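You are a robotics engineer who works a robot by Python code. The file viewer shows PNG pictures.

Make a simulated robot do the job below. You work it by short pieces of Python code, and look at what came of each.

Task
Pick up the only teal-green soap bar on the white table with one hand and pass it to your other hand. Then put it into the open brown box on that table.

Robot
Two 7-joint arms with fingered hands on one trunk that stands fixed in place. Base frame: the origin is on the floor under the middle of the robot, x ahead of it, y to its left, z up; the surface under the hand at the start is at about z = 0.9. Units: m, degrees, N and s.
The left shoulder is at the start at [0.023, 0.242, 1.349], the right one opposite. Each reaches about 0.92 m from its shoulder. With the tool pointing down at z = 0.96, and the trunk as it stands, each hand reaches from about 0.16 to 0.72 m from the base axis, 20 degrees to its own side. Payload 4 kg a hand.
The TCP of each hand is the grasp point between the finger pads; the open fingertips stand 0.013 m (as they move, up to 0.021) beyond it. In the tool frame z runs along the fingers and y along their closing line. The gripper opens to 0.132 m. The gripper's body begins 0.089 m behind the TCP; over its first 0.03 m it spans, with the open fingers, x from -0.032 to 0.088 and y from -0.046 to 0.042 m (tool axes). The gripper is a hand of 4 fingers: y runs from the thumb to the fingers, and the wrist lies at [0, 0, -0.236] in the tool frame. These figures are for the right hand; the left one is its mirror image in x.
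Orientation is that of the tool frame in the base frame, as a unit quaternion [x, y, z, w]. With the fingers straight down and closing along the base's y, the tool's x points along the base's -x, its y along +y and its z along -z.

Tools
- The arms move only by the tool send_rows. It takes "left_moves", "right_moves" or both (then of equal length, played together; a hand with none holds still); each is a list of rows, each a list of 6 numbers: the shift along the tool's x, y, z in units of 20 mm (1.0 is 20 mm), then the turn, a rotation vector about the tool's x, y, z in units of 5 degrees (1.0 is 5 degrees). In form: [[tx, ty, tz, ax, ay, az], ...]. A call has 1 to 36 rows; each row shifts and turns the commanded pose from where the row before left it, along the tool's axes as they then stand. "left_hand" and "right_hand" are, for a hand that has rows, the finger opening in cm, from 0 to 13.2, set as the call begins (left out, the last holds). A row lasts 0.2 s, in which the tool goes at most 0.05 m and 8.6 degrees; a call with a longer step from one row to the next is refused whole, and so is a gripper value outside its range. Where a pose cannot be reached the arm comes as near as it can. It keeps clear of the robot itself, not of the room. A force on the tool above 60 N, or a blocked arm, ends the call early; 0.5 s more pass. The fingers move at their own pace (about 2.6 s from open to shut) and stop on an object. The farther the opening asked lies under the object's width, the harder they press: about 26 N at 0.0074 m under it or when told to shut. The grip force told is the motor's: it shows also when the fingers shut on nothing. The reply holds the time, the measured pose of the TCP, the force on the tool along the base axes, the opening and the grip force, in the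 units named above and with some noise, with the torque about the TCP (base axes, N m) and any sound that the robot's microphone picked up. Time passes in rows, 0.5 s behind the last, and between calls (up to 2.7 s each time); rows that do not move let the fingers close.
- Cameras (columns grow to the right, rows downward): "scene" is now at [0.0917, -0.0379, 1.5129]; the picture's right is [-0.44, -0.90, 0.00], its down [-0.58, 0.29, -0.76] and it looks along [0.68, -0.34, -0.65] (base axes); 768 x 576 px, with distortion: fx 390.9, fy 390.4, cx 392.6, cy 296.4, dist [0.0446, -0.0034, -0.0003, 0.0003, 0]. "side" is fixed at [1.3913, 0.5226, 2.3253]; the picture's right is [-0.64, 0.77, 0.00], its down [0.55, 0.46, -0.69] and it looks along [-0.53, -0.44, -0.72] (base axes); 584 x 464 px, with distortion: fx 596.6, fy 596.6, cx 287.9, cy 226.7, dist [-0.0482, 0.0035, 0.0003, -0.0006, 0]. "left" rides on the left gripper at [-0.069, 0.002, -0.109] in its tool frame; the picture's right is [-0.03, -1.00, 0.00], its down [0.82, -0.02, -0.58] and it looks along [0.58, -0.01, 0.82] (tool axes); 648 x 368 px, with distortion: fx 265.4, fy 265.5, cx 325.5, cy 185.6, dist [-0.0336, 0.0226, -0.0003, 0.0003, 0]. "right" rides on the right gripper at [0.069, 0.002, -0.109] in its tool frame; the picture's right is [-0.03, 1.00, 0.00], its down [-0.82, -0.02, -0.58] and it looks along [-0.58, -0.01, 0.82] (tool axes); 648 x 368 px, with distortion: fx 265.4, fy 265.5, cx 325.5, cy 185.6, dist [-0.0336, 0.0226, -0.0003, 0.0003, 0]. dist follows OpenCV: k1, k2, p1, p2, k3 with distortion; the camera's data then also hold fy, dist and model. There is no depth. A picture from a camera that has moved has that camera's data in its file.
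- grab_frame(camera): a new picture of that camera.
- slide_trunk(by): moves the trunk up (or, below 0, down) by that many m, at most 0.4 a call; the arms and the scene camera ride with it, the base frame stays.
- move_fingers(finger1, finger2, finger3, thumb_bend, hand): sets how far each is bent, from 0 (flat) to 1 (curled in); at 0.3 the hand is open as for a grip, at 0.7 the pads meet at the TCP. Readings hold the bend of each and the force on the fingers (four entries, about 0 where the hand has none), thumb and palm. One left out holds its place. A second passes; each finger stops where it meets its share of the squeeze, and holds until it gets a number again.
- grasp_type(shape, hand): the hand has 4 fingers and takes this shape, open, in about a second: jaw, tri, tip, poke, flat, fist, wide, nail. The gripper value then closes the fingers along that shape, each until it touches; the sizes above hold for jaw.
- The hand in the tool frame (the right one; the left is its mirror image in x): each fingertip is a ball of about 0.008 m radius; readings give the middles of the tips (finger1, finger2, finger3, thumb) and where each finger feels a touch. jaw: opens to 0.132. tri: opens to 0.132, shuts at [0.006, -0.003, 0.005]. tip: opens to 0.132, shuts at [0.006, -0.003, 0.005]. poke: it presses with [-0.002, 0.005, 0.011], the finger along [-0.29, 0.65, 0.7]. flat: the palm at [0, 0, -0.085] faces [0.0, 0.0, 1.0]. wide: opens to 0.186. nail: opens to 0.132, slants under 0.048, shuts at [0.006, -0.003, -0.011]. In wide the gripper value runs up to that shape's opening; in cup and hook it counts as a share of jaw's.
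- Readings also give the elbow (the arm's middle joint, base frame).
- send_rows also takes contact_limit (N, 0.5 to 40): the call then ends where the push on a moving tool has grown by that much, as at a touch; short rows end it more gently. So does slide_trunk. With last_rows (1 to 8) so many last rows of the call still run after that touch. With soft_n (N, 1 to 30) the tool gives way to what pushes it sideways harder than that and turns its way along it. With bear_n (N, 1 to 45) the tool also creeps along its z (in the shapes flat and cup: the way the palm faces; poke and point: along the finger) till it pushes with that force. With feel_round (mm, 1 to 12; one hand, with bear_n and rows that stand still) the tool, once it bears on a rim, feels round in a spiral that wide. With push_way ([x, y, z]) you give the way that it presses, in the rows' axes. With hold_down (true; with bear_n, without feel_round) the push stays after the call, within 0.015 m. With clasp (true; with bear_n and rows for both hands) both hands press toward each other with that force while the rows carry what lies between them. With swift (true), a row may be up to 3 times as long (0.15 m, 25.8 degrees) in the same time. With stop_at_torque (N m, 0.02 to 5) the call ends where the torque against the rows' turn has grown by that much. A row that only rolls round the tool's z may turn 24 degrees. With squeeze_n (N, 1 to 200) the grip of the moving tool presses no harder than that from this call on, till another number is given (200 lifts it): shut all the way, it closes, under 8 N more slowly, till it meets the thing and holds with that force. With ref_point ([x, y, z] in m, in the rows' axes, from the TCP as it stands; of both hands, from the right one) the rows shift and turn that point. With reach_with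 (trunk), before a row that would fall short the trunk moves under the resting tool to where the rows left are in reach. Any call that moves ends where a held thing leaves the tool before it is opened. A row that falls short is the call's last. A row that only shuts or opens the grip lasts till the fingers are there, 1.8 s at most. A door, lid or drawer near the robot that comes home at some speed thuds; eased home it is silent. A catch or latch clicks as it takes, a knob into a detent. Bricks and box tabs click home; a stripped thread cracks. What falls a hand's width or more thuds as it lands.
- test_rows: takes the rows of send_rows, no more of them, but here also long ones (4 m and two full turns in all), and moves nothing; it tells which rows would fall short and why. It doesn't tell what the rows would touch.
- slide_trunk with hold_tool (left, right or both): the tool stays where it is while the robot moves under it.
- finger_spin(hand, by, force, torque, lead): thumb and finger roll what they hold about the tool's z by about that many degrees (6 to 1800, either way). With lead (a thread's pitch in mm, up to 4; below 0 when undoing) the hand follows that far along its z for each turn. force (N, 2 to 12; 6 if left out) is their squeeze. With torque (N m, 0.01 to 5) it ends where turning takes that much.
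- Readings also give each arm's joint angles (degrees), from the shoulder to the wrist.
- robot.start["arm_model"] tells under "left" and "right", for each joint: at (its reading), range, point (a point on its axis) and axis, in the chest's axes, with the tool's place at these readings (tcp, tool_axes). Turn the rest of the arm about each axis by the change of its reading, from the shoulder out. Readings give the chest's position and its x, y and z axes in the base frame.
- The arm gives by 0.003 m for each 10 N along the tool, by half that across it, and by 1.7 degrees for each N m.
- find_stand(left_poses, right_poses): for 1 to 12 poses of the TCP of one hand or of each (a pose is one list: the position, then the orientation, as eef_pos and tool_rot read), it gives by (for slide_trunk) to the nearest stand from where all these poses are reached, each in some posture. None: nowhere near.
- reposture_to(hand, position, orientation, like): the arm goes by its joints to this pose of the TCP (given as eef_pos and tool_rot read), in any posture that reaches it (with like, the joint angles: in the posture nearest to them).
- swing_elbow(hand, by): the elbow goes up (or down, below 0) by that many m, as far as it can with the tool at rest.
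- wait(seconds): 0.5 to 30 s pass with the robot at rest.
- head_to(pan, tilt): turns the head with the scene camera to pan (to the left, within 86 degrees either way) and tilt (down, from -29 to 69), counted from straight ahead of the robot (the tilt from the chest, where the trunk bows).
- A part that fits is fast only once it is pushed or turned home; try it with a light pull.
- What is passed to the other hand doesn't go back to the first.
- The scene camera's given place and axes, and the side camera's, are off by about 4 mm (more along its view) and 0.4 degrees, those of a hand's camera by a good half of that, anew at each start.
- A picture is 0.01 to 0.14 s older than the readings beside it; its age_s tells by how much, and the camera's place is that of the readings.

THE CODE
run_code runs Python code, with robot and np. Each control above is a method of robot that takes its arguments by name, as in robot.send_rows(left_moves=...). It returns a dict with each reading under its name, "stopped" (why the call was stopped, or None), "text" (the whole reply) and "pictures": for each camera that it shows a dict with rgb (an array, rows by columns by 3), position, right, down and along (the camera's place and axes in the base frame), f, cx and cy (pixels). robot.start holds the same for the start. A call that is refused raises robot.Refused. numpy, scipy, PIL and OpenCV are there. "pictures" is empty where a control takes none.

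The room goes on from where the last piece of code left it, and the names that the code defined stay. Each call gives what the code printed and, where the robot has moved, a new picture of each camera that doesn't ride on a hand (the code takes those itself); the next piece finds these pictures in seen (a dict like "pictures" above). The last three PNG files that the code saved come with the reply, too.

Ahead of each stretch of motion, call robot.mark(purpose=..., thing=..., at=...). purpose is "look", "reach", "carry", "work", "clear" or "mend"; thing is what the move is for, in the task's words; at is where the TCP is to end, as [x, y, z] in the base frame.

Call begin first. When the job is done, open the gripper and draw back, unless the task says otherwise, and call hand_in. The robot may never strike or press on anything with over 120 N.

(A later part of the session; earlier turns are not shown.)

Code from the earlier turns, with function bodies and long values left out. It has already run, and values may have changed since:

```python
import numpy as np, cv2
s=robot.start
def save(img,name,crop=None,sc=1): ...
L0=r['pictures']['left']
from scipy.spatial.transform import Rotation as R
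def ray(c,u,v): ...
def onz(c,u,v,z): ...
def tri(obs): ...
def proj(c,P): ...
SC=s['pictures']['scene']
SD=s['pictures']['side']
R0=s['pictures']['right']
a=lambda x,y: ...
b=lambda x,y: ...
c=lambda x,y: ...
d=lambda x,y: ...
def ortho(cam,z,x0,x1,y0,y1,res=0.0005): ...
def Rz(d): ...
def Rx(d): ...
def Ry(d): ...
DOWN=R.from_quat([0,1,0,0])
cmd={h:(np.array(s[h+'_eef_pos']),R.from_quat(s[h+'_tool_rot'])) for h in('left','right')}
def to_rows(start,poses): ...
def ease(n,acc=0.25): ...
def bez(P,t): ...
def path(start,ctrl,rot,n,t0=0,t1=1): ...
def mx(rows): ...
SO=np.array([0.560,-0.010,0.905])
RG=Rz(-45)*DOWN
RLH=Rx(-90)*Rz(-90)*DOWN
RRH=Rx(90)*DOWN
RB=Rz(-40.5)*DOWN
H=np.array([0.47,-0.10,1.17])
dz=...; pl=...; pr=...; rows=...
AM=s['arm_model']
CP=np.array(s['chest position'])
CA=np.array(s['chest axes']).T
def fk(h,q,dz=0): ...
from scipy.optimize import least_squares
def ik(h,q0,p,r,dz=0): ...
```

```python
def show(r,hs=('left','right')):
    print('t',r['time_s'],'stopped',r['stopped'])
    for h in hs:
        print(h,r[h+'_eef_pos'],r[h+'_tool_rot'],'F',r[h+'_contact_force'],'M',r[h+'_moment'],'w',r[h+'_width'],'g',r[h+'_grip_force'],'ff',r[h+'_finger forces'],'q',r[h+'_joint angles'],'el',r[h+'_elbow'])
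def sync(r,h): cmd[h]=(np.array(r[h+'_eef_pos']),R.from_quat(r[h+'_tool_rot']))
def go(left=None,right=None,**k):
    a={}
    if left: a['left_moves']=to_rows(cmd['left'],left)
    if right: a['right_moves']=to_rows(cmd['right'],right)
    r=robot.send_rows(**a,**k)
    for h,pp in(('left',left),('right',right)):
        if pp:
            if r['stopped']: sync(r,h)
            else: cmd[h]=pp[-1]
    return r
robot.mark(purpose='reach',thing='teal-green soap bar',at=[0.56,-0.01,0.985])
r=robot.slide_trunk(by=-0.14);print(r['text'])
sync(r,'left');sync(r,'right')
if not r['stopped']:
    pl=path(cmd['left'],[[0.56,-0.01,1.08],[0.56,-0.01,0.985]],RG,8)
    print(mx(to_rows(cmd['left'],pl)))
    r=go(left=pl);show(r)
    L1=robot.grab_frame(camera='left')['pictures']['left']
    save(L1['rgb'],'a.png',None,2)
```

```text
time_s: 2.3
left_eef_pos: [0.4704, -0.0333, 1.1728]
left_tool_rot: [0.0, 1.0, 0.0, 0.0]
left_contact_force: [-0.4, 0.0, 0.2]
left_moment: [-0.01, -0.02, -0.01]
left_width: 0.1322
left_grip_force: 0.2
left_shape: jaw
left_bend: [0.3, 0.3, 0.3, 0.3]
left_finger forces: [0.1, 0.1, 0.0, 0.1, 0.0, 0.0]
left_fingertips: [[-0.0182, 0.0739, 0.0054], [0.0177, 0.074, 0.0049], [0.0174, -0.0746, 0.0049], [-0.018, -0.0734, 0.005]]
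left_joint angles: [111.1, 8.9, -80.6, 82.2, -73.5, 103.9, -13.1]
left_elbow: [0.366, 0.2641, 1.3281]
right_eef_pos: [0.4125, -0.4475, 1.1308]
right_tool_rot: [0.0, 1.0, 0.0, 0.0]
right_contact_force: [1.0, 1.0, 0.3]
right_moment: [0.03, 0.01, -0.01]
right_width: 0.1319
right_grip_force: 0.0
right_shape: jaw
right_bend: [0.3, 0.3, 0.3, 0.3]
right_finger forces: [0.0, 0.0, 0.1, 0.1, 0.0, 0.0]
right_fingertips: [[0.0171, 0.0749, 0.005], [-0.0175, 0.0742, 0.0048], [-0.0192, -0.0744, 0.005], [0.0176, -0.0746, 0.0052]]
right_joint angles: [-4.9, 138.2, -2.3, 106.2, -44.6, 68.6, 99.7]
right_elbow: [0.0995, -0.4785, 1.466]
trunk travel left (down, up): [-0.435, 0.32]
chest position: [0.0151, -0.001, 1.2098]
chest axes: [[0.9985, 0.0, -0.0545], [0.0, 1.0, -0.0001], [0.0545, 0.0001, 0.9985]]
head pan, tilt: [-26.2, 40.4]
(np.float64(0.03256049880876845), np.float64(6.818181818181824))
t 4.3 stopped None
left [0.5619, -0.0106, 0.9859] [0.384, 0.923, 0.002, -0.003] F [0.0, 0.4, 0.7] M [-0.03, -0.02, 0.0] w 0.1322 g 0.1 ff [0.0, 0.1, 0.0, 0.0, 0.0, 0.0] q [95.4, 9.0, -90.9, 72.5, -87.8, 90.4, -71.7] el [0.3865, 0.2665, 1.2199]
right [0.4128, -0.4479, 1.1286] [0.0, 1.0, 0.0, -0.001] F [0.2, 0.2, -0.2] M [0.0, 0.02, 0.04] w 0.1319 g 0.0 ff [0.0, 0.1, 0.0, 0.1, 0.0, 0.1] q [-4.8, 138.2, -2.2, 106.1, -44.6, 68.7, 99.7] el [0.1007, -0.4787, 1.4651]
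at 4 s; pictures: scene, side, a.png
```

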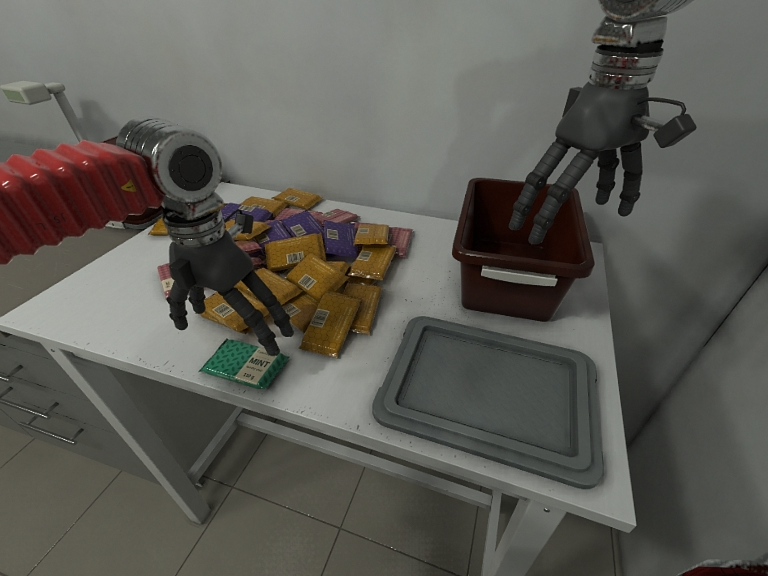

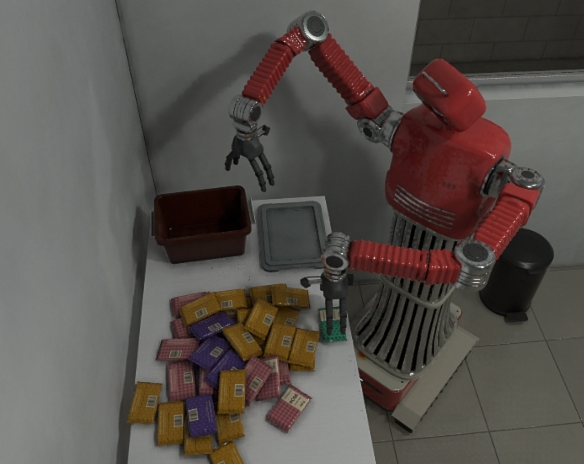

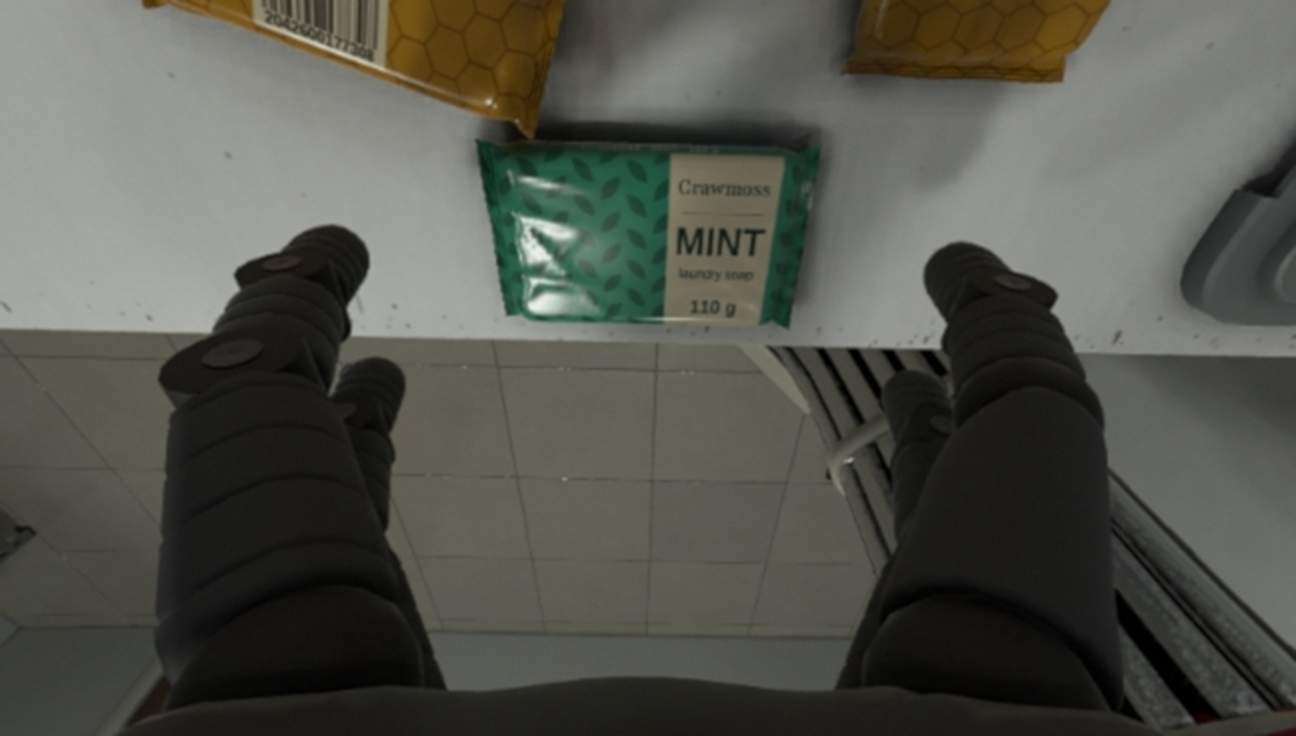

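```python
SC1=seen['scene']
a=lambda x,y:(SC,200+x/7-.5,340+y/7-.5)
b=lambda x,y:(SD,290+x/10-.5,280+y/10-.5)
c=lambda x,y:(L1,x/2-.5,y/2-.5)
U=np.array([1,1,0])/2**.5;V=np.array([1,-1,0])/2**.5
for n,o in dict(nl=[a(168,527),b(572,603),c(506,316)],fl=[a(326,311),c(476,140)],fr=[a(706,430),b(282,290),c(821,145)],nr=[a(565,648),b(508,262),c(788,329)],
   lfl=[a(520,372),b(312,412),c(671,154)],lfr=[a(646,407),b(298,303),c(784,157)],lnl=[a(384,578),b(530,400),c(664,324)]).items():
    p,e=tri(o);q=onz(L1,o[-1][1],o[-1][2],p[2])
    print(n,p,e,'uv',(p-SO)@U,(p-SO)@V,'handcam uv',round((q-SO)@U,4),round((q-SO)@V,4))
save(L1['rgb'],'a.png',(220,50,430,180),6)
save(SC1['rgb'],'b.png',(160,290,310,410),7)
print(L1['position'],SC1['position'])
```

```text
nl [0.5758 0.0551 0.9052] [np.float64(0.0006), np.float64(0.0015), np.float64(0.0017)] uv 0.05720903693118716 -0.034862103037762694 handcam uv 0.0575 -0.0368
fl [0.6228 0.0079 0.9084] [np.float64(0.0005), np.float64(0.0005)] uv 0.057009930230180424 0.03175484035224999 handcam uv 0.0575 0.0315
fr [ 0.5431 -0.0735  0.9048] [np.float64(0.0004), np.float64(0.0015), np.float64(0.0014)] uv -0.0568432395747005 0.03292159402751775 handcam uv -0.0577 0.0317
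nr [ 0.4953 -0.0258  0.9104] [np.float64(0.0009), np.float64(0.0026), np.float64(0.0023)] uv -0.05687895810280209 -0.03456776322765193 handcam uv -0.057 -0.0372
lfl [ 0.5766 -0.0359  0.9129] [np.float64(0.0016), np.float64(0.002), np.float64(0.0007)] uv -0.006520350772897793 0.03005281572103635 handcam uv -0.0069 0.0294
lfr [ 0.5505 -0.062   0.9143] [np.float64(0.0014), np.float64(0.0016), np.float64(0.0003)] uv -0.04351671678577361 0.030011911076054047 handcam uv -0.0435 0.0297
lnl [0.532  0.0086 0.9124] [np.float64(0.0007), np.float64(0.0022), np.float64(0.0017)] uv -0.00665029106345321 -0.03292666315729369 handcam uv -0.0068 -0.0349
[ 0.6107 -0.0607  1.0942] [ 0.108  -0.0382  1.3722]
at 4 s; pictures: a.png, b.png
```

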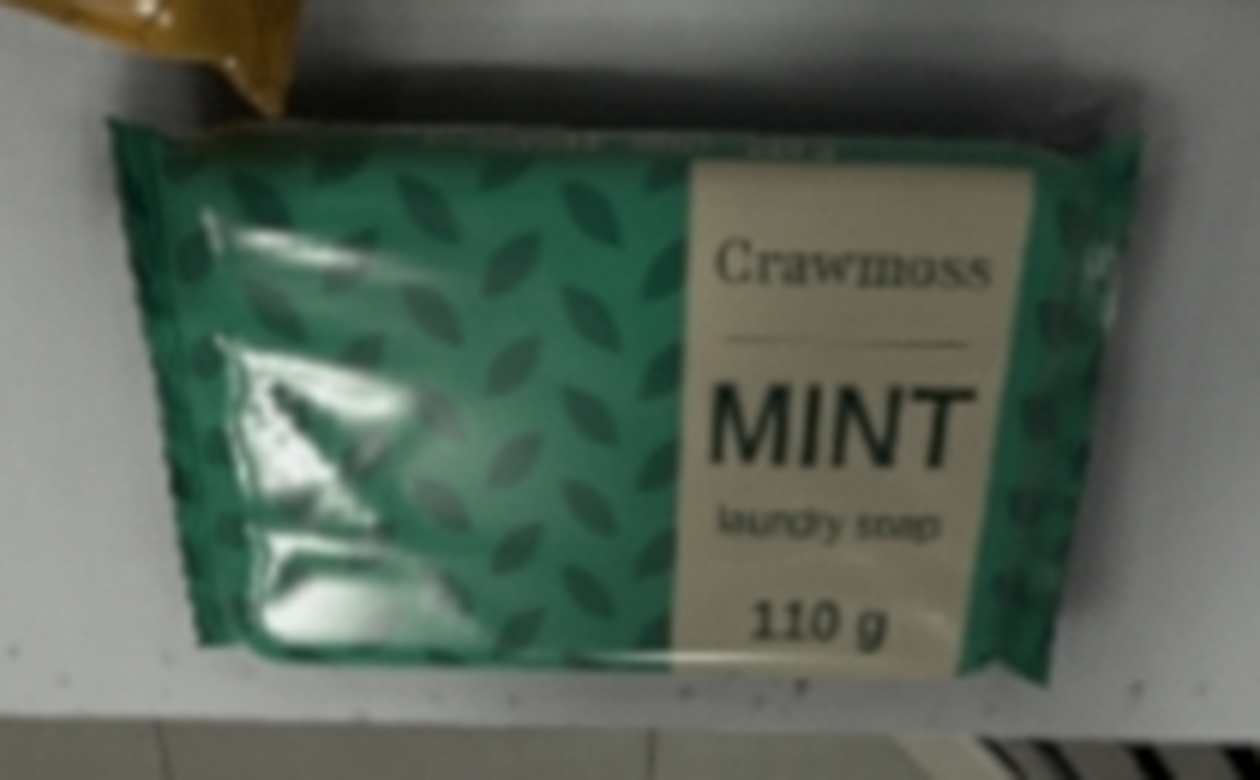

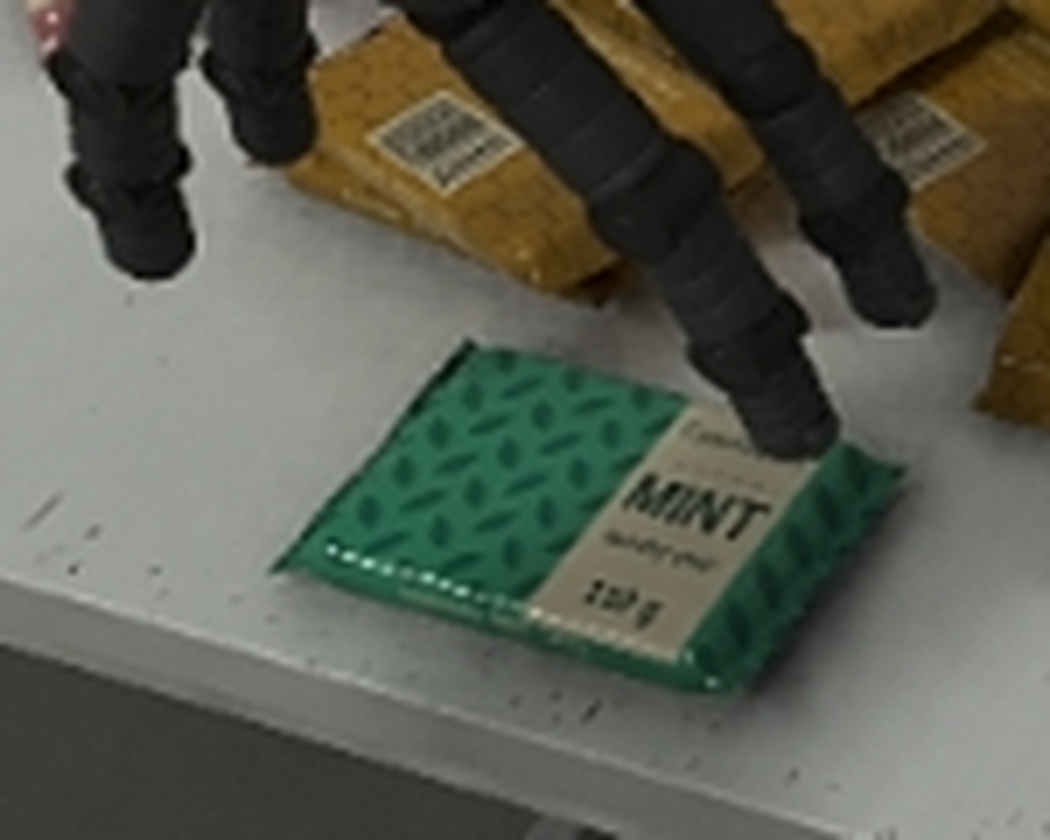

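```python
c=lambda x,y:(L1,220+x/6-.5,50+y/6-.5)
e=lambda x,y:(SC1,160+x/7-.5,290+y/7-.5)
print(tri([c(801,688),e(591,711),a(440,660)]))
print(tri([c(801,688),e(591,711)]))
print(tri([c(1136,692),e(794,776),a(611,719)]))
print(tri([c(1136,692),e(794,776)]))
print(tri([(L1,228/2-.5,155/2-.5),e(129,300),a(25,268)]))
print('top',tri([c(690,165),e(686,402)]),tri([c(675,660),e(530,603)]),tri([c(960,672),e(676,655)]))
print('crimp',tri([c(108,120),e(470,340)]),tri([c(1143,132),e(908,468)]),tri([c(200,645),e(272,572)]))
```

```text
(array([0.5108, 0.0024, 0.9008]), [np.float64(0.0005), np.float64(0.0004), np.float64(0.0004)])
(array([0.5107, 0.0027, 0.9005]), [np.float64(0.0004), np.float64(0.0004)])
(array([ 0.4772, -0.031 ,  0.9002]), [np.float64(0.0001), np.float64(0.0006), np.float64(0.0006)])
(array([ 0.4768, -0.031 ,  0.8998]), [np.float64(0.0001), np.float64(0.0001)])
(array([0.6814, 0.0786, 0.8995]), [np.float64(0.0003), np.float64(0.0006), np.float64(0.0003)])
top (array([ 0.5759, -0.0338,  0.9123]), [np.float64(0.0013), np.float64(0.0013)]) (array([0.5322, 0.0076, 0.914 ]), [np.float64(0.0001), np.float64(0.0001)]) (array([ 0.5052, -0.0173,  0.914 ]), [np.float64(0.0007), np.float64(0.0007)])
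crimp (array([0.6229, 0.0083, 0.9074]), [np.float64(0.0004), np.float64(0.0004)]) (array([ 0.542 , -0.0728,  0.905 ]), [np.float64(0.0006), np.float64(0.0006)]) (array([0.5745, 0.0562, 0.9043]), [np.float64(0.0005), np.float64(0.0005)])
at 4 s; pictures: none, as the robot has not moved
```

```python
G=np.array([0.5587,-0.0087,0.9187])
robot.mark(purpose='reach',thing='teal-green soap bar',at=list(G))
r=go(left=path(cmd['left'],[G],RG,5));show(r,['left'])
L2=robot.grab_frame(camera='left')['pictures']['left'];save(L2['rgb'],'a.png',None,2)
if not r['stopped'] and abs(r['left_contact_force'][2])<4:
    r=robot.send_rows(left_moves=[[0]*6],left_hand=0,squeeze_n=18);print(r['text'])
    L3=robot.grab_frame(camera='left')['pictures']['left'];save(L3['rgb'],'b.png',None,2)
```

```text
t 6.3 stopped None
left [0.5582, -0.0101, 0.9202] [0.384, 0.923, 0.0, -0.002] F [-0.5, 0.5, 0.6] M [0.0, 0.0, -0.01] w 0.1322 g 0.1 ff [0.1, 0.0, 0.0, 0.0, 0.0, 0.0] q [90.1, 9.3, -93.8, 73.2, -91.6, 85.2, -71.0] el [0.3847, 0.2656, 1.1891]
time_s: 8.0
left_eef_pos: [0.5578, -0.0087, 0.9222]
left_tool_rot: [0.383, 0.924, 0.001, -0.001]
left_contact_force: [-0.1, 1.1, 4.4]
left_mean force: [0.08, -0.15, 0.53]
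left_moment: [0.02, -0.05, 0.01]
left_width: 0.1072
left_grip_force: 5.2
left_shape: jaw
left_bend: [0.39, 0.39, 0.39, 0.37]
left_finger forces: [2.6, 2.3, 2.6, 0.0, 1.3, 0.1]
left_fingertips: [[-0.0185, 0.0595, 0.0059], [0.0185, 0.0597, 0.0064], [0.0179, -0.0582, 0.0063], [-0.0185, -0.0593, 0.0061]]
left_touch: [[-0.0178, 0.0564, 0.0109], [0.0178, 0.0563, 0.0114], [0.0182, -0.0554, 0.0108], [-0.0184, -0.0551, 0.0111]]
left_joint angles: [90.2, 9.3, -93.7, 73.2, -91.6, 85.3, -71.0]
left_elbow: [0.3847, 0.2656, 1.1891]
right_eef_pos: [0.4125, -0.4475, 1.1287]
right_tool_rot: [0.0, 1.0, 0.0, -0.001]
right_contact_force: [0.5, 0.0, -0.6]
right_mean force: [-0.15, -0.13, 0.16]
right_moment: [0.02, -0.02, 0.01]
right_width: 0.1319
right_grip_force: 0.1
right_shape: jaw
right_bend: [0.3, 0.3, 0.3, 0.3]
right_finger forces: [0.0, 0.1, 0.1, 0.0, 0.0, 0.0]
right_fingertips: [[0.0171, 0.0749, 0.005], [-0.0175, 0.0742, 0.0048], [-0.0192, -0.0744, 0.005], [0.0176, -0.0746, 0.0052]]
right_joint angles: [-4.8, 138.2, -2.3, 106.1, -44.6, 68.7, 99.7]
right_elbow: [0.1011, -0.4803, 1.4639]
left joints allow a turn about the tool's z of: [100.0, -240.0]
trunk travel left (down, up): [-0.435, 0.32]
chest position: [0.0148, -0.0005, 1.2095]
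chest axes: [[0.9985, 0.0, -0.0553], [0.0, 1.0, -0.0001], [0.0553, 0.0001, 0.9985]]
head pan, tilt: [-26.2, 40.4]
at 8 s; pictures: scene, side, a.png, b.png
```

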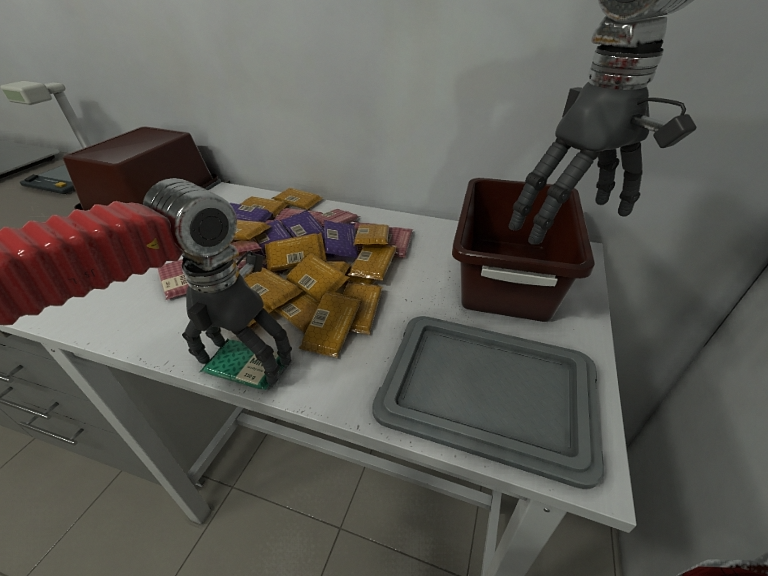

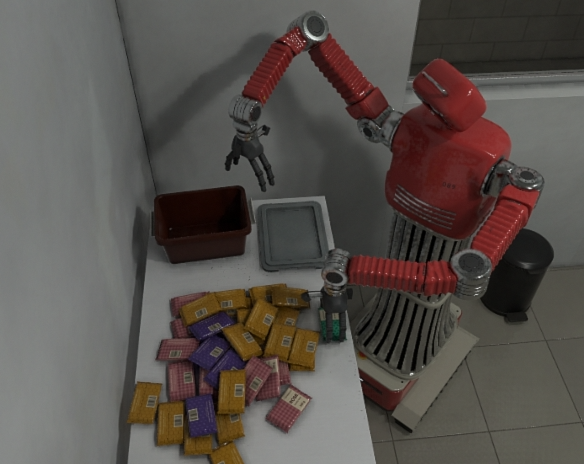

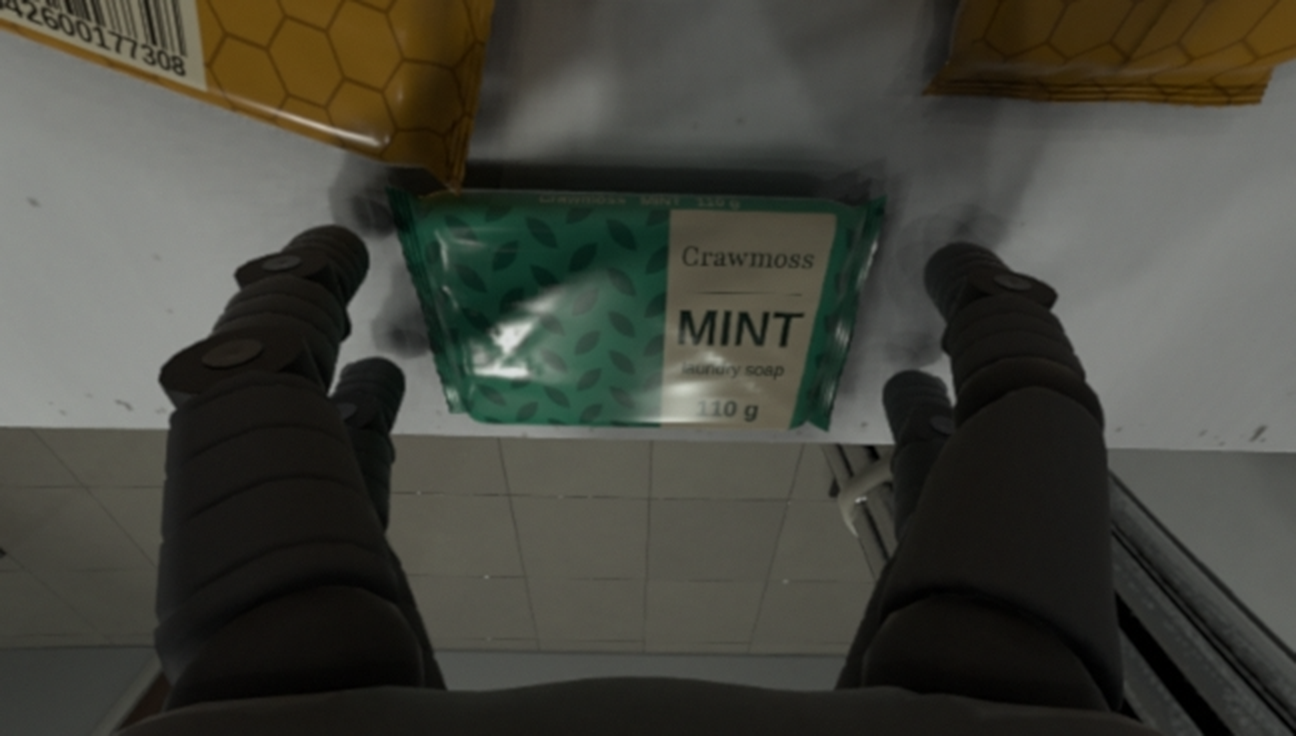

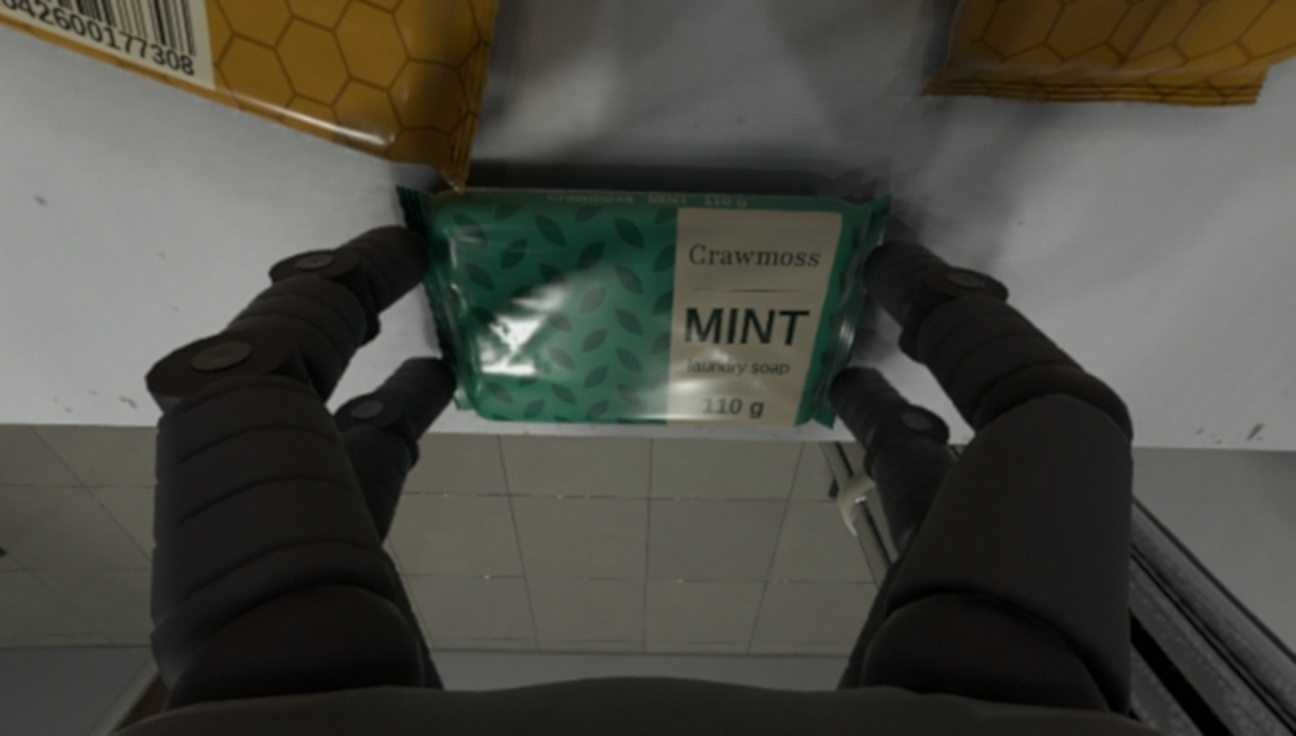

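```python
def tool_pt(cam,u,v,pose,axis,val):
    p,rr=pose;o,d=ray(cam,u,v);o=rr.inv().apply(o-p);d=rr.inv().apply(d);return o+d*(val-o[axis])/d[axis]
def pose(r,h): return np.array(r[h+'_eef_pos']),R.from_quat(r[h+'_tool_rot'])
for uv in((316,262),(962,280),(220,356)): print(tool_pt(L3,uv[0]/2,uv[1]/2,pose(r,'left'),0,-0.028))
G2=G+[0,0,-0.007]
robot.mark(purpose='mend',thing='teal-green soap bar',at=list(G2))
pl=[cmd['left']]*2+path(cmd['left'],[G2],RG,3)
r=go(left=pl,left_hand=12.4,contact_limit=4);show(r,['left']);print(r['left_fingertips'],r.get('left_touch'))
L2=robot.grab_frame(camera='left')['pictures']['left'];save(L2['rgb'],'a.png',None,2)
```

```text
[-0.028   0.0609 -0.0177]
[-0.028  -0.0584 -0.0189]
[-0.028   0.0578 -0.0488]
t 10.8 stopped None
left [0.5583, -0.0075, 0.9129] [0.383, 0.924, 0.001, -0.002] F [0.6, -0.1, 1.6] M [0.03, 0.01, 0.0] w 0.1234 g 0.1 ff [0.4, 0.0, 0.0, 0.1, 0.1, 0.0] q [89.5, 9.4, -94.1, 73.1, -92.0, 84.6, -71.1] el [0.387, 0.2682, 1.1857]
[[-0.0182, 0.0698, 0.0054], [0.0179, 0.0705, 0.0045], [0.018, -0.0694, 0.0053], [-0.0185, -0.0702, 0.005]] [[-0.018, 0.07, 0.013], None, None, None]
at 11 s; pictures: scene, side, a.png
```

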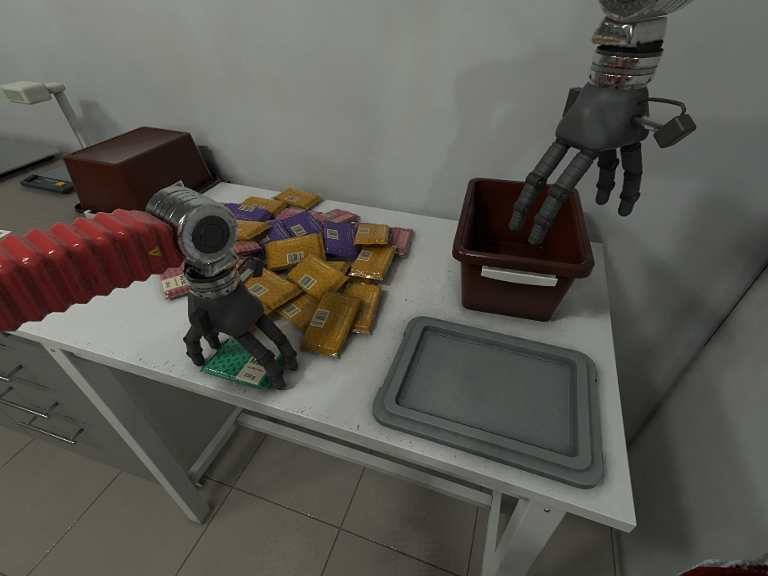

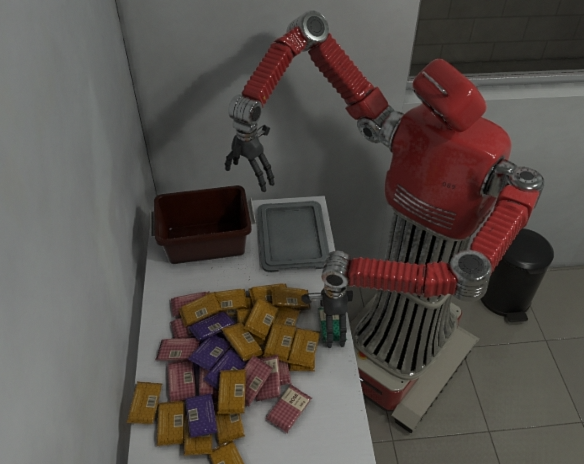

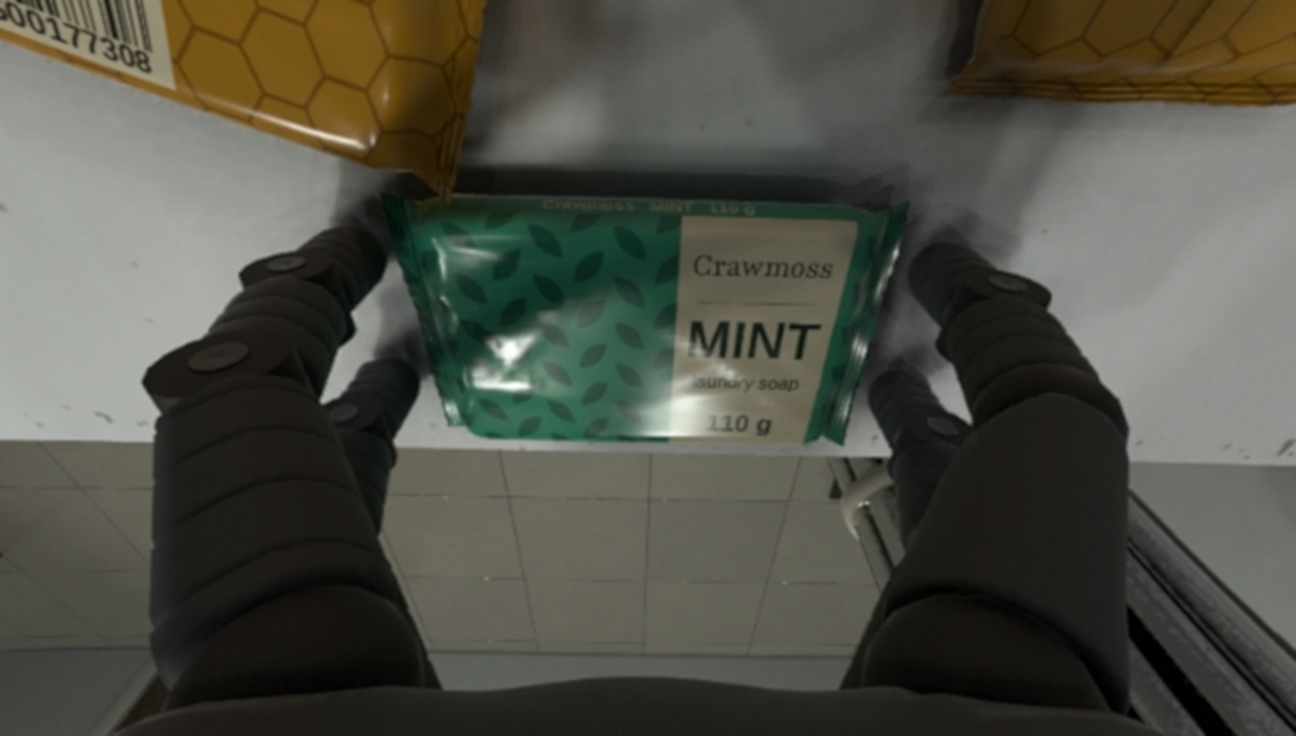

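```python
robot.mark(purpose='reach',thing='teal-green soap bar',at=list(G2))
r=robot.send_rows(left_moves=[[0]*6],left_hand=0,squeeze_n=18);show(r,['left']);print(r['left_fingertips'],r.get('left_touch'),r['left_mean force'])
L3=robot.grab_frame(camera='left')['pictures']['left'];save(L3['rgb'],'b.png',None,2)
```

```text
t 11.5 stopped None
left [0.5584, -0.0075, 0.9129] [0.383, 0.924, 0.001, -0.001] F [0.0, -0.1, 0.2] M [0.0, -0.03, -0.01] w 0.1137 g 9.2 ff [1.7, 1.1, 1.4, 0.0, 1.0, 0.0] q [89.5, 9.4, -94.1, 73.2, -92.0, 84.6, -71.0] el [0.387, 0.2682, 1.1857]
[[-0.0176, 0.0646, 0.0057], [0.0181, 0.0649, 0.0047], [0.0179, -0.0646, 0.0051], [-0.0175, -0.0651, 0.005]] [[-0.0195, 0.062, 0.0077], [0.0179, 0.0582, 0.005], [0.0178, -0.0583, 0.0051], [-0.0178, -0.0582, 0.0044]] [0.24, 0.16, 0.27]
at 12 s; pictures: scene, side, b.png
```

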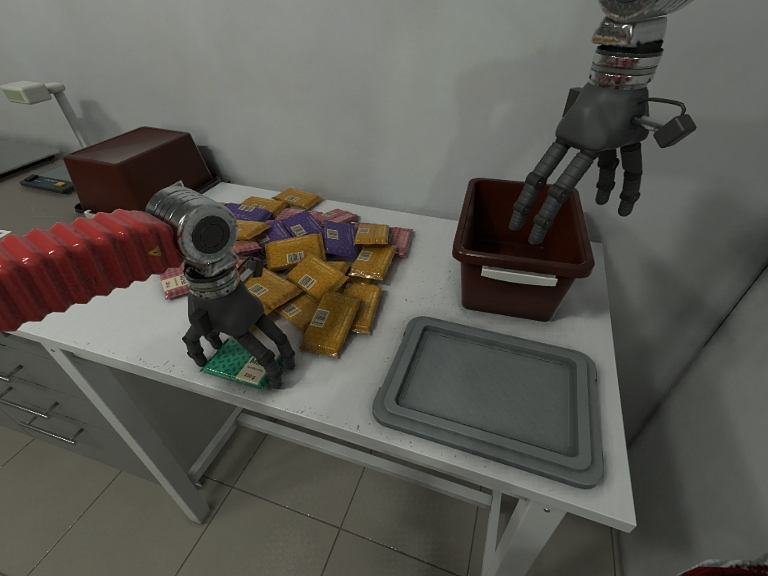

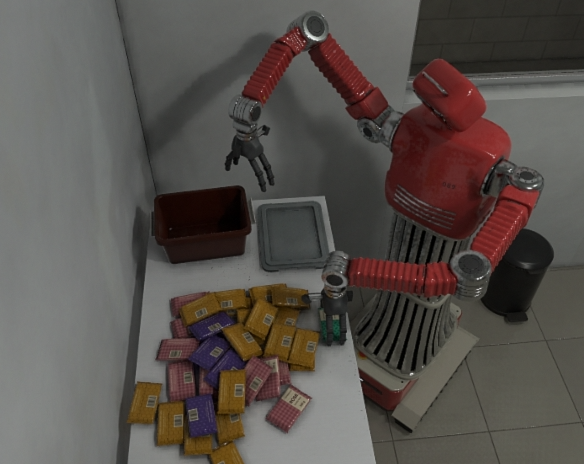

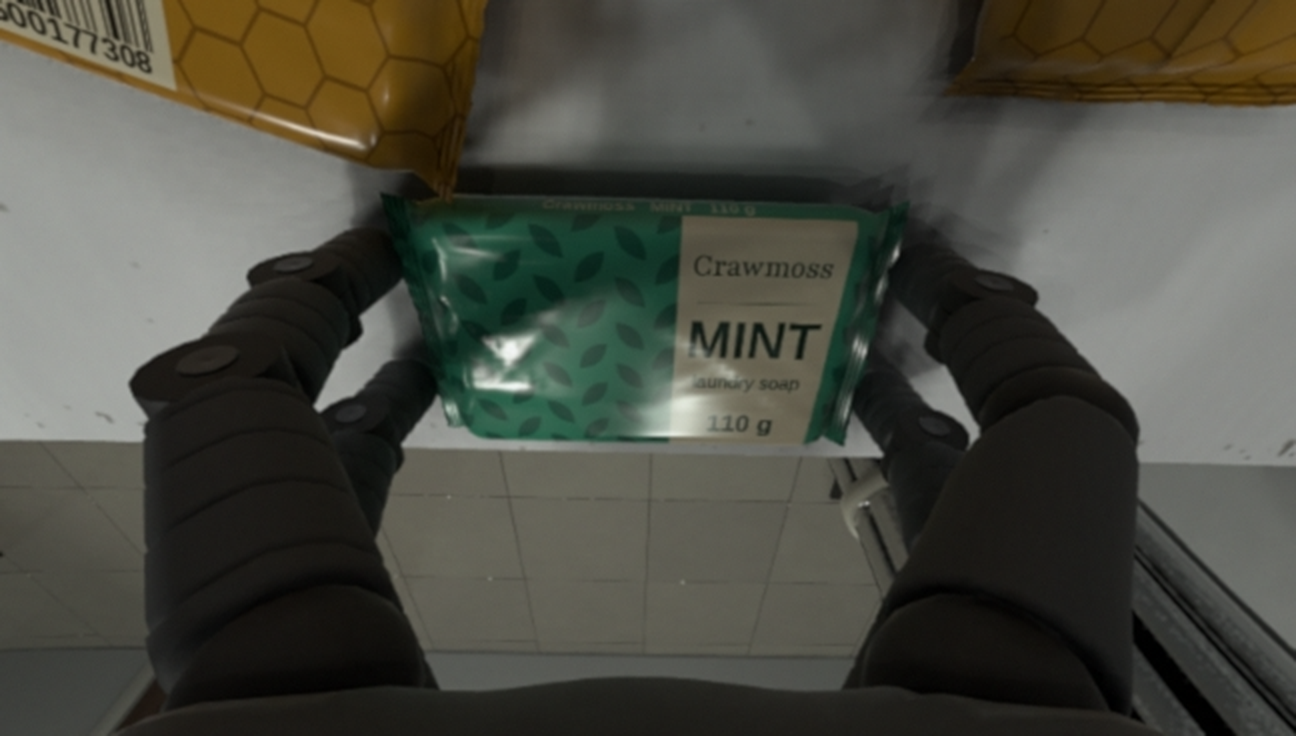

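```python
P1=G2+np.array([0,0,0.04])-V*0.006
robot.mark(purpose='carry',thing='teal-green soap bar',at=list(P1))
pl=[cmd['left']]+path(cmd['left'],[P1],RG,4)
r=go(left=pl);show(r,['left']);print(r['left_fingertips'],r.get('left_touch'))
L4=robot.grab_frame(camera='left')['pictures']['left'];save(L4['rgb'],'b.png',None,2)
```

```text
t 13.0 stopped stopped in row 5 (left hand): the held thing left the tool; the commanded pose is now the measured one
left [0.5537, -0.0038, 0.9387] [0.383, 0.924, 0.001, -0.002] F [-0.4, -0.1, -0.1] M [-0.04, -0.01, -0.01] w 0.0257 g 17.7 ff [0.1, 0.1, 0.0, 0.0, 0.1, 0.0] q [91.5, 10.5, -92.9, 75.3, -90.6, 86.7, -70.2] el [0.3869, 0.2793, 1.1958]
[[-0.0179, 0.0027, -0.0036], [0.0177, 0.0061, -0.0028], [0.0191, -0.0061, -0.0025], [-0.0182, -0.0103, -0.0014]] None
at 13 s; pictures: scene, side, b.png
```

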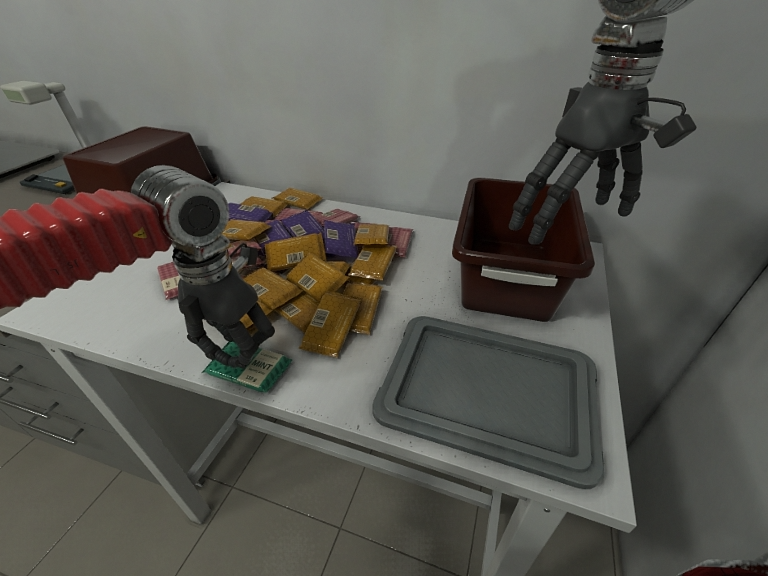

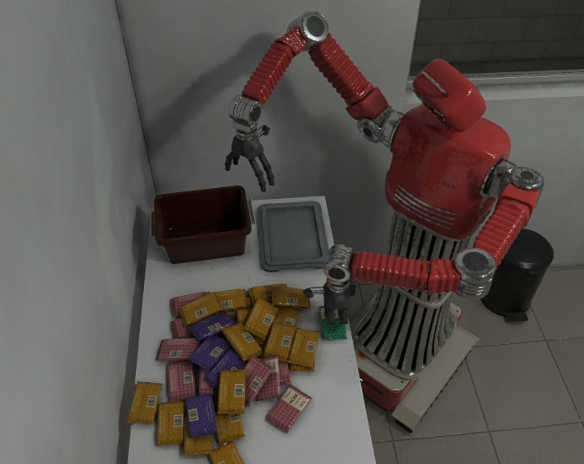

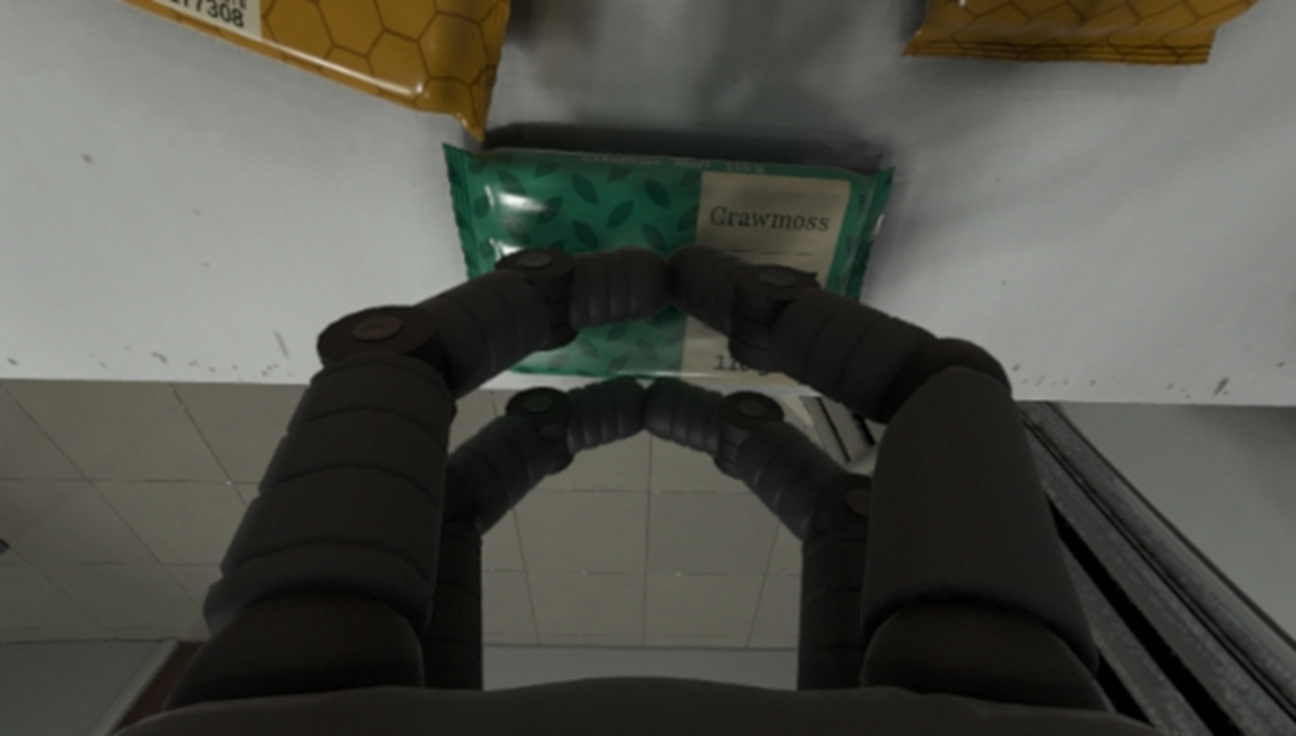

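```python
SC2=seen['scene']
def uvz(p): return np.array([(p-SO)@U,(p-SO)@V,p[2]])
h=lambda cam,x,y:(cam,x/2-.5,y/2-.5)
for n,xy,z in(('fl',(444,144),0.908),('fr',(895,168),0.906),('label fl',(702,172),0.9135),('label fr',(850,181),0.9135),('label nl',(683,375),0.9135)):
    print(n,uvz(onz(*h(L4,*xy),z)))
for n,xy,z in(('fl',(384,194),0.908),('fr',(910,203),0.906),('label fl',(681,217),0.9135),('label fr',(857,221),0.9135),('label nl',(669,440),0.9135)):
    print('before',n,uvz(onz(*h(L3,*xy),z)))
a=lambda x,y:(SC,200+x/7-.5,340+y/7-.5)
b=lambda x,y:(SD,290+x/10-.5,280+y/10-.5)
p,e=tri([a(392,273),b(303,517),h(L1,532,137),h(L4,481,141)]);print('yellow corner',uvz(p),e)
p,e=tri([a(760,372),b(200,283),h(L1,841,73),h(L4,903,54)]);print('yellow2 corner',uvz(p),e)
print('yellow edge',uvz(onz(*h(L4,512,0),0.93)),uvz(onz(*h(L1,566,0),0.93)))
save(SC2['rgb'],'a.png',(160,290,330,410),7)
```

```text
fl [0.0516 0.0309 0.908 ]
fr [-0.0626  0.0275  0.906 ]
label fl [-0.0122  0.0271  0.9135]
label fr [-0.049   0.0259  0.9135]
label nl [-0.0112 -0.0341  0.9135]
before fl [0.0572 0.0303 0.908 ]
before fr [-0.0566  0.0305  0.906 ]
before label fl [-0.0061  0.0286  0.9135]
before label fr [-0.0429  0.0287  0.9135]
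before label nl [-0.0063 -0.0339  0.9135]
yellow corner [0.036  0.0377 0.926 ] [np.float64(0.0004), np.float64(0.0029), np.float64(0.0014), np.float64(0.0021)]
yellow2 corner [-0.0601  0.0544  0.9033] [np.float64(0.0003), np.float64(0.0037), np.float64(0.0014), np.float64(0.0025)]
yellow edge [0.0264 0.0609 0.93  ] [0.0222 0.0704 0.93  ]
at 13 s; pictures: a.png
```

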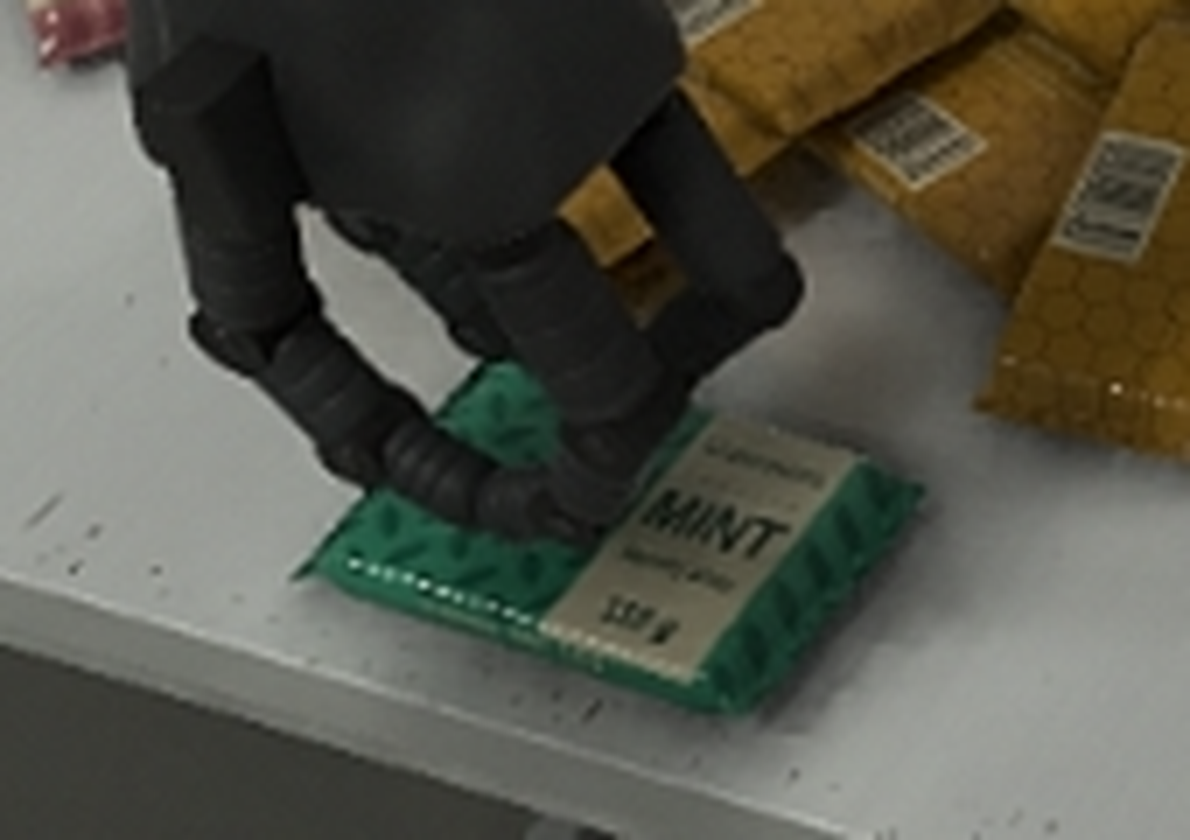

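```python
CP=np.array([0.0148,-0.0005,1.2095]);CA=np.array([[0.9985,0.0,-0.0553],[0,1,0],[0.0553,0,0.9985]]).T
sync(r,'left')
qL=np.array(r['left_joint angles']);qR=np.array(r['right_joint angles'])
print(fk('left',qL)[0],r['left_eef_pos'],fk('right',qR)[0],r['right_eef_pos'])
G3=SO-U*0.012-V*0.0035;G3[2]=0.9125
RG3=Rz(43.3)*DOWN
def hand_rots(psi,tilt):
    # tilt: right hand points down by tilt from horizontal
    T=Rz(psi)*Ry(tilt)
    return T*DOWN, T*Rz(-90)*Rx(90)*DOWN
RLH,RRH=hand_rots(80,35);print(RLH.as_matrix(),RRH.as_matrix())
H=np.array([0.52,-0.10,1.07])
bb=np.array([np.cos(np.radians(-40.5)),np.sin(np.radians(-40.5)),0]);bl=np.array([-bb[1],bb[0],0])
BC=np.array([0.565,-0.517,0.905])
def rplace(th): return Rz(-40.5)*Ry(-th)*Rz(90)*DOWN
RP=rplace(40);print(RP.as_matrix())
def chk(hd,pp,q):
    for i,(p,o) in enumerate(pp):
        q,e=ik(hd,q,p,o)
        if i%4==0 or i==len(pp)-1: print(hd,i,q.round(0),round(e,1),fk(hd,q)[2][3].round(2))
pl=path(cmd['left'],[cmd['left'][0]+[0,0,0.045],G3+[0,0,0.06]],RG3,14)
pl+=path(pl[-1],[G3],RG3,3)
pl+=path(pl[-1],[G3+[0,0,0.12],H],RLH,12,0.2,1)
print(mx(to_rows(cmd['left'],pl)),robot.test_rows(left_moves=to_rows(cmd['left'],pl))['text'].split('\n')[0]);chk('left',pl,qL)
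zr=RRH.apply([0,0,1])
pr=path(cmd['right'],[H-zr*0.2,H-zr*0.11],RRH,10)
pr+=path(pr[-1],[H-zr*0.02],RRH,3)
PP=BC+bb*0.02+bl*0.02+[0,0,0.055]
pr+=path(pr[-1],[H-zr*0.2,PP+[0,0,0.25],PP+[0,0,0.18]],RP,18)
pr+=path(pr[-1],[PP],RP,5)
print(mx(to_rows(cmd['right'],pr)),robot.test_rows(right_moves=to_rows(cmd['right'],pr))['text'].split('\n')[0]);chk('right',pr,qR)
```

```text
[ 0.5524 -0.0053  0.9417] [0.5537, -0.0038, 0.9387] [ 0.4121 -0.4485  1.1318] [0.413, -0.4476, 1.1284]
[[-0.1422 -0.9848 -0.0996]
 [-0.8067  0.1736 -0.5649]
 [ 0.5736  0.     -0.8192]] [[-0.9848  0.0996  0.1422]
 [ 0.1736  0.5649  0.8067]
 [ 0.      0.8192 -0.5736]]
[[-0.6494 -0.5825  0.4888]
 [-0.7604  0.4975 -0.4175]
 [-0.     -0.6428 -0.766 ]]
(np.float64(0.02278481012658229), np.float64(7.6998709943744075)) every row is in reach
left 0 [ 91.  11. -93.  75. -91.  87. -68.] 0.0 [0.39 0.28 1.2 ]
left 4 [ 92.  11. -92.  75. -90.  88. -42.] 0.0 [0.39 0.28 1.2 ]
left 8 [ 94.  11. -92.  76. -89.  89. -10.] 0.0 [0.39 0.28 1.21]
left 12 [ 94.  10. -92.  75. -89.  89.  17.] 0.0 [0.39 0.27 1.22]
left 16 [ 89.   9. -95.  74. -92.  84.  19.] 0.0 [0.39 0.27 1.18]
left 20 [ 93.  10. -90.  75. -87.  87.  22.] 0.0 [0.39 0.28 1.21]
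left 24 [ 92.  15. -81.  77. -77.  83.  38.] 0.0 [0.38 0.3  1.21]
left 28 [ 90.  16. -77.  82. -75.  73.  54.] 0.0 [0.38 0.31 1.2 ]
(np.float64(0.0439024390243904), np.float64(7.331160531954968)) every row is in reach
right 0 [ -6. 138.  -1. 105. -43.  69. 100.] 0.0 [ 0.1  -0.48  1.46]
right 4 [-15. 132.  13. 101. -24.  65. 102.] 0.0 [ 0.14 -0.5   1.43]
right 8 [-32. 127.  28. 105.  -7.  47.  98.] 0.0 [ 0.19 -0.52  1.38]
right 12 [-47. 134.  36. 107.  -2.  33.  93.] 0.0 [ 0.25 -0.49  1.36]
right 16 [-33. 137.  27. 104. -12.  45.  95.] 0.0 [ 0.21 -0.47  1.41]
right 20 [-23. 143.  19.  95. -28.  60.  87.] 0.0 [ 0.18 -0.45  1.46]
right 24 [-19. 146.  13.  92. -47.  59.  74.] 0.0 [ 0.17 -0.43  1.47]
right 28 [-20. 146.   4.  96. -74.  45.  73.] 0.0 [ 0.18 -0.44  1.47]
right 32 [-28. 146.   1. 102. -96.  36.  93.] 0.0 [ 0.21 -0.44  1.44]
right 35 [ -43.  142.    5.  101. -118.   36.  114.] 0.0 [ 0.26 -0.46  1.38]
at 14 s; pictures: scene, side
```

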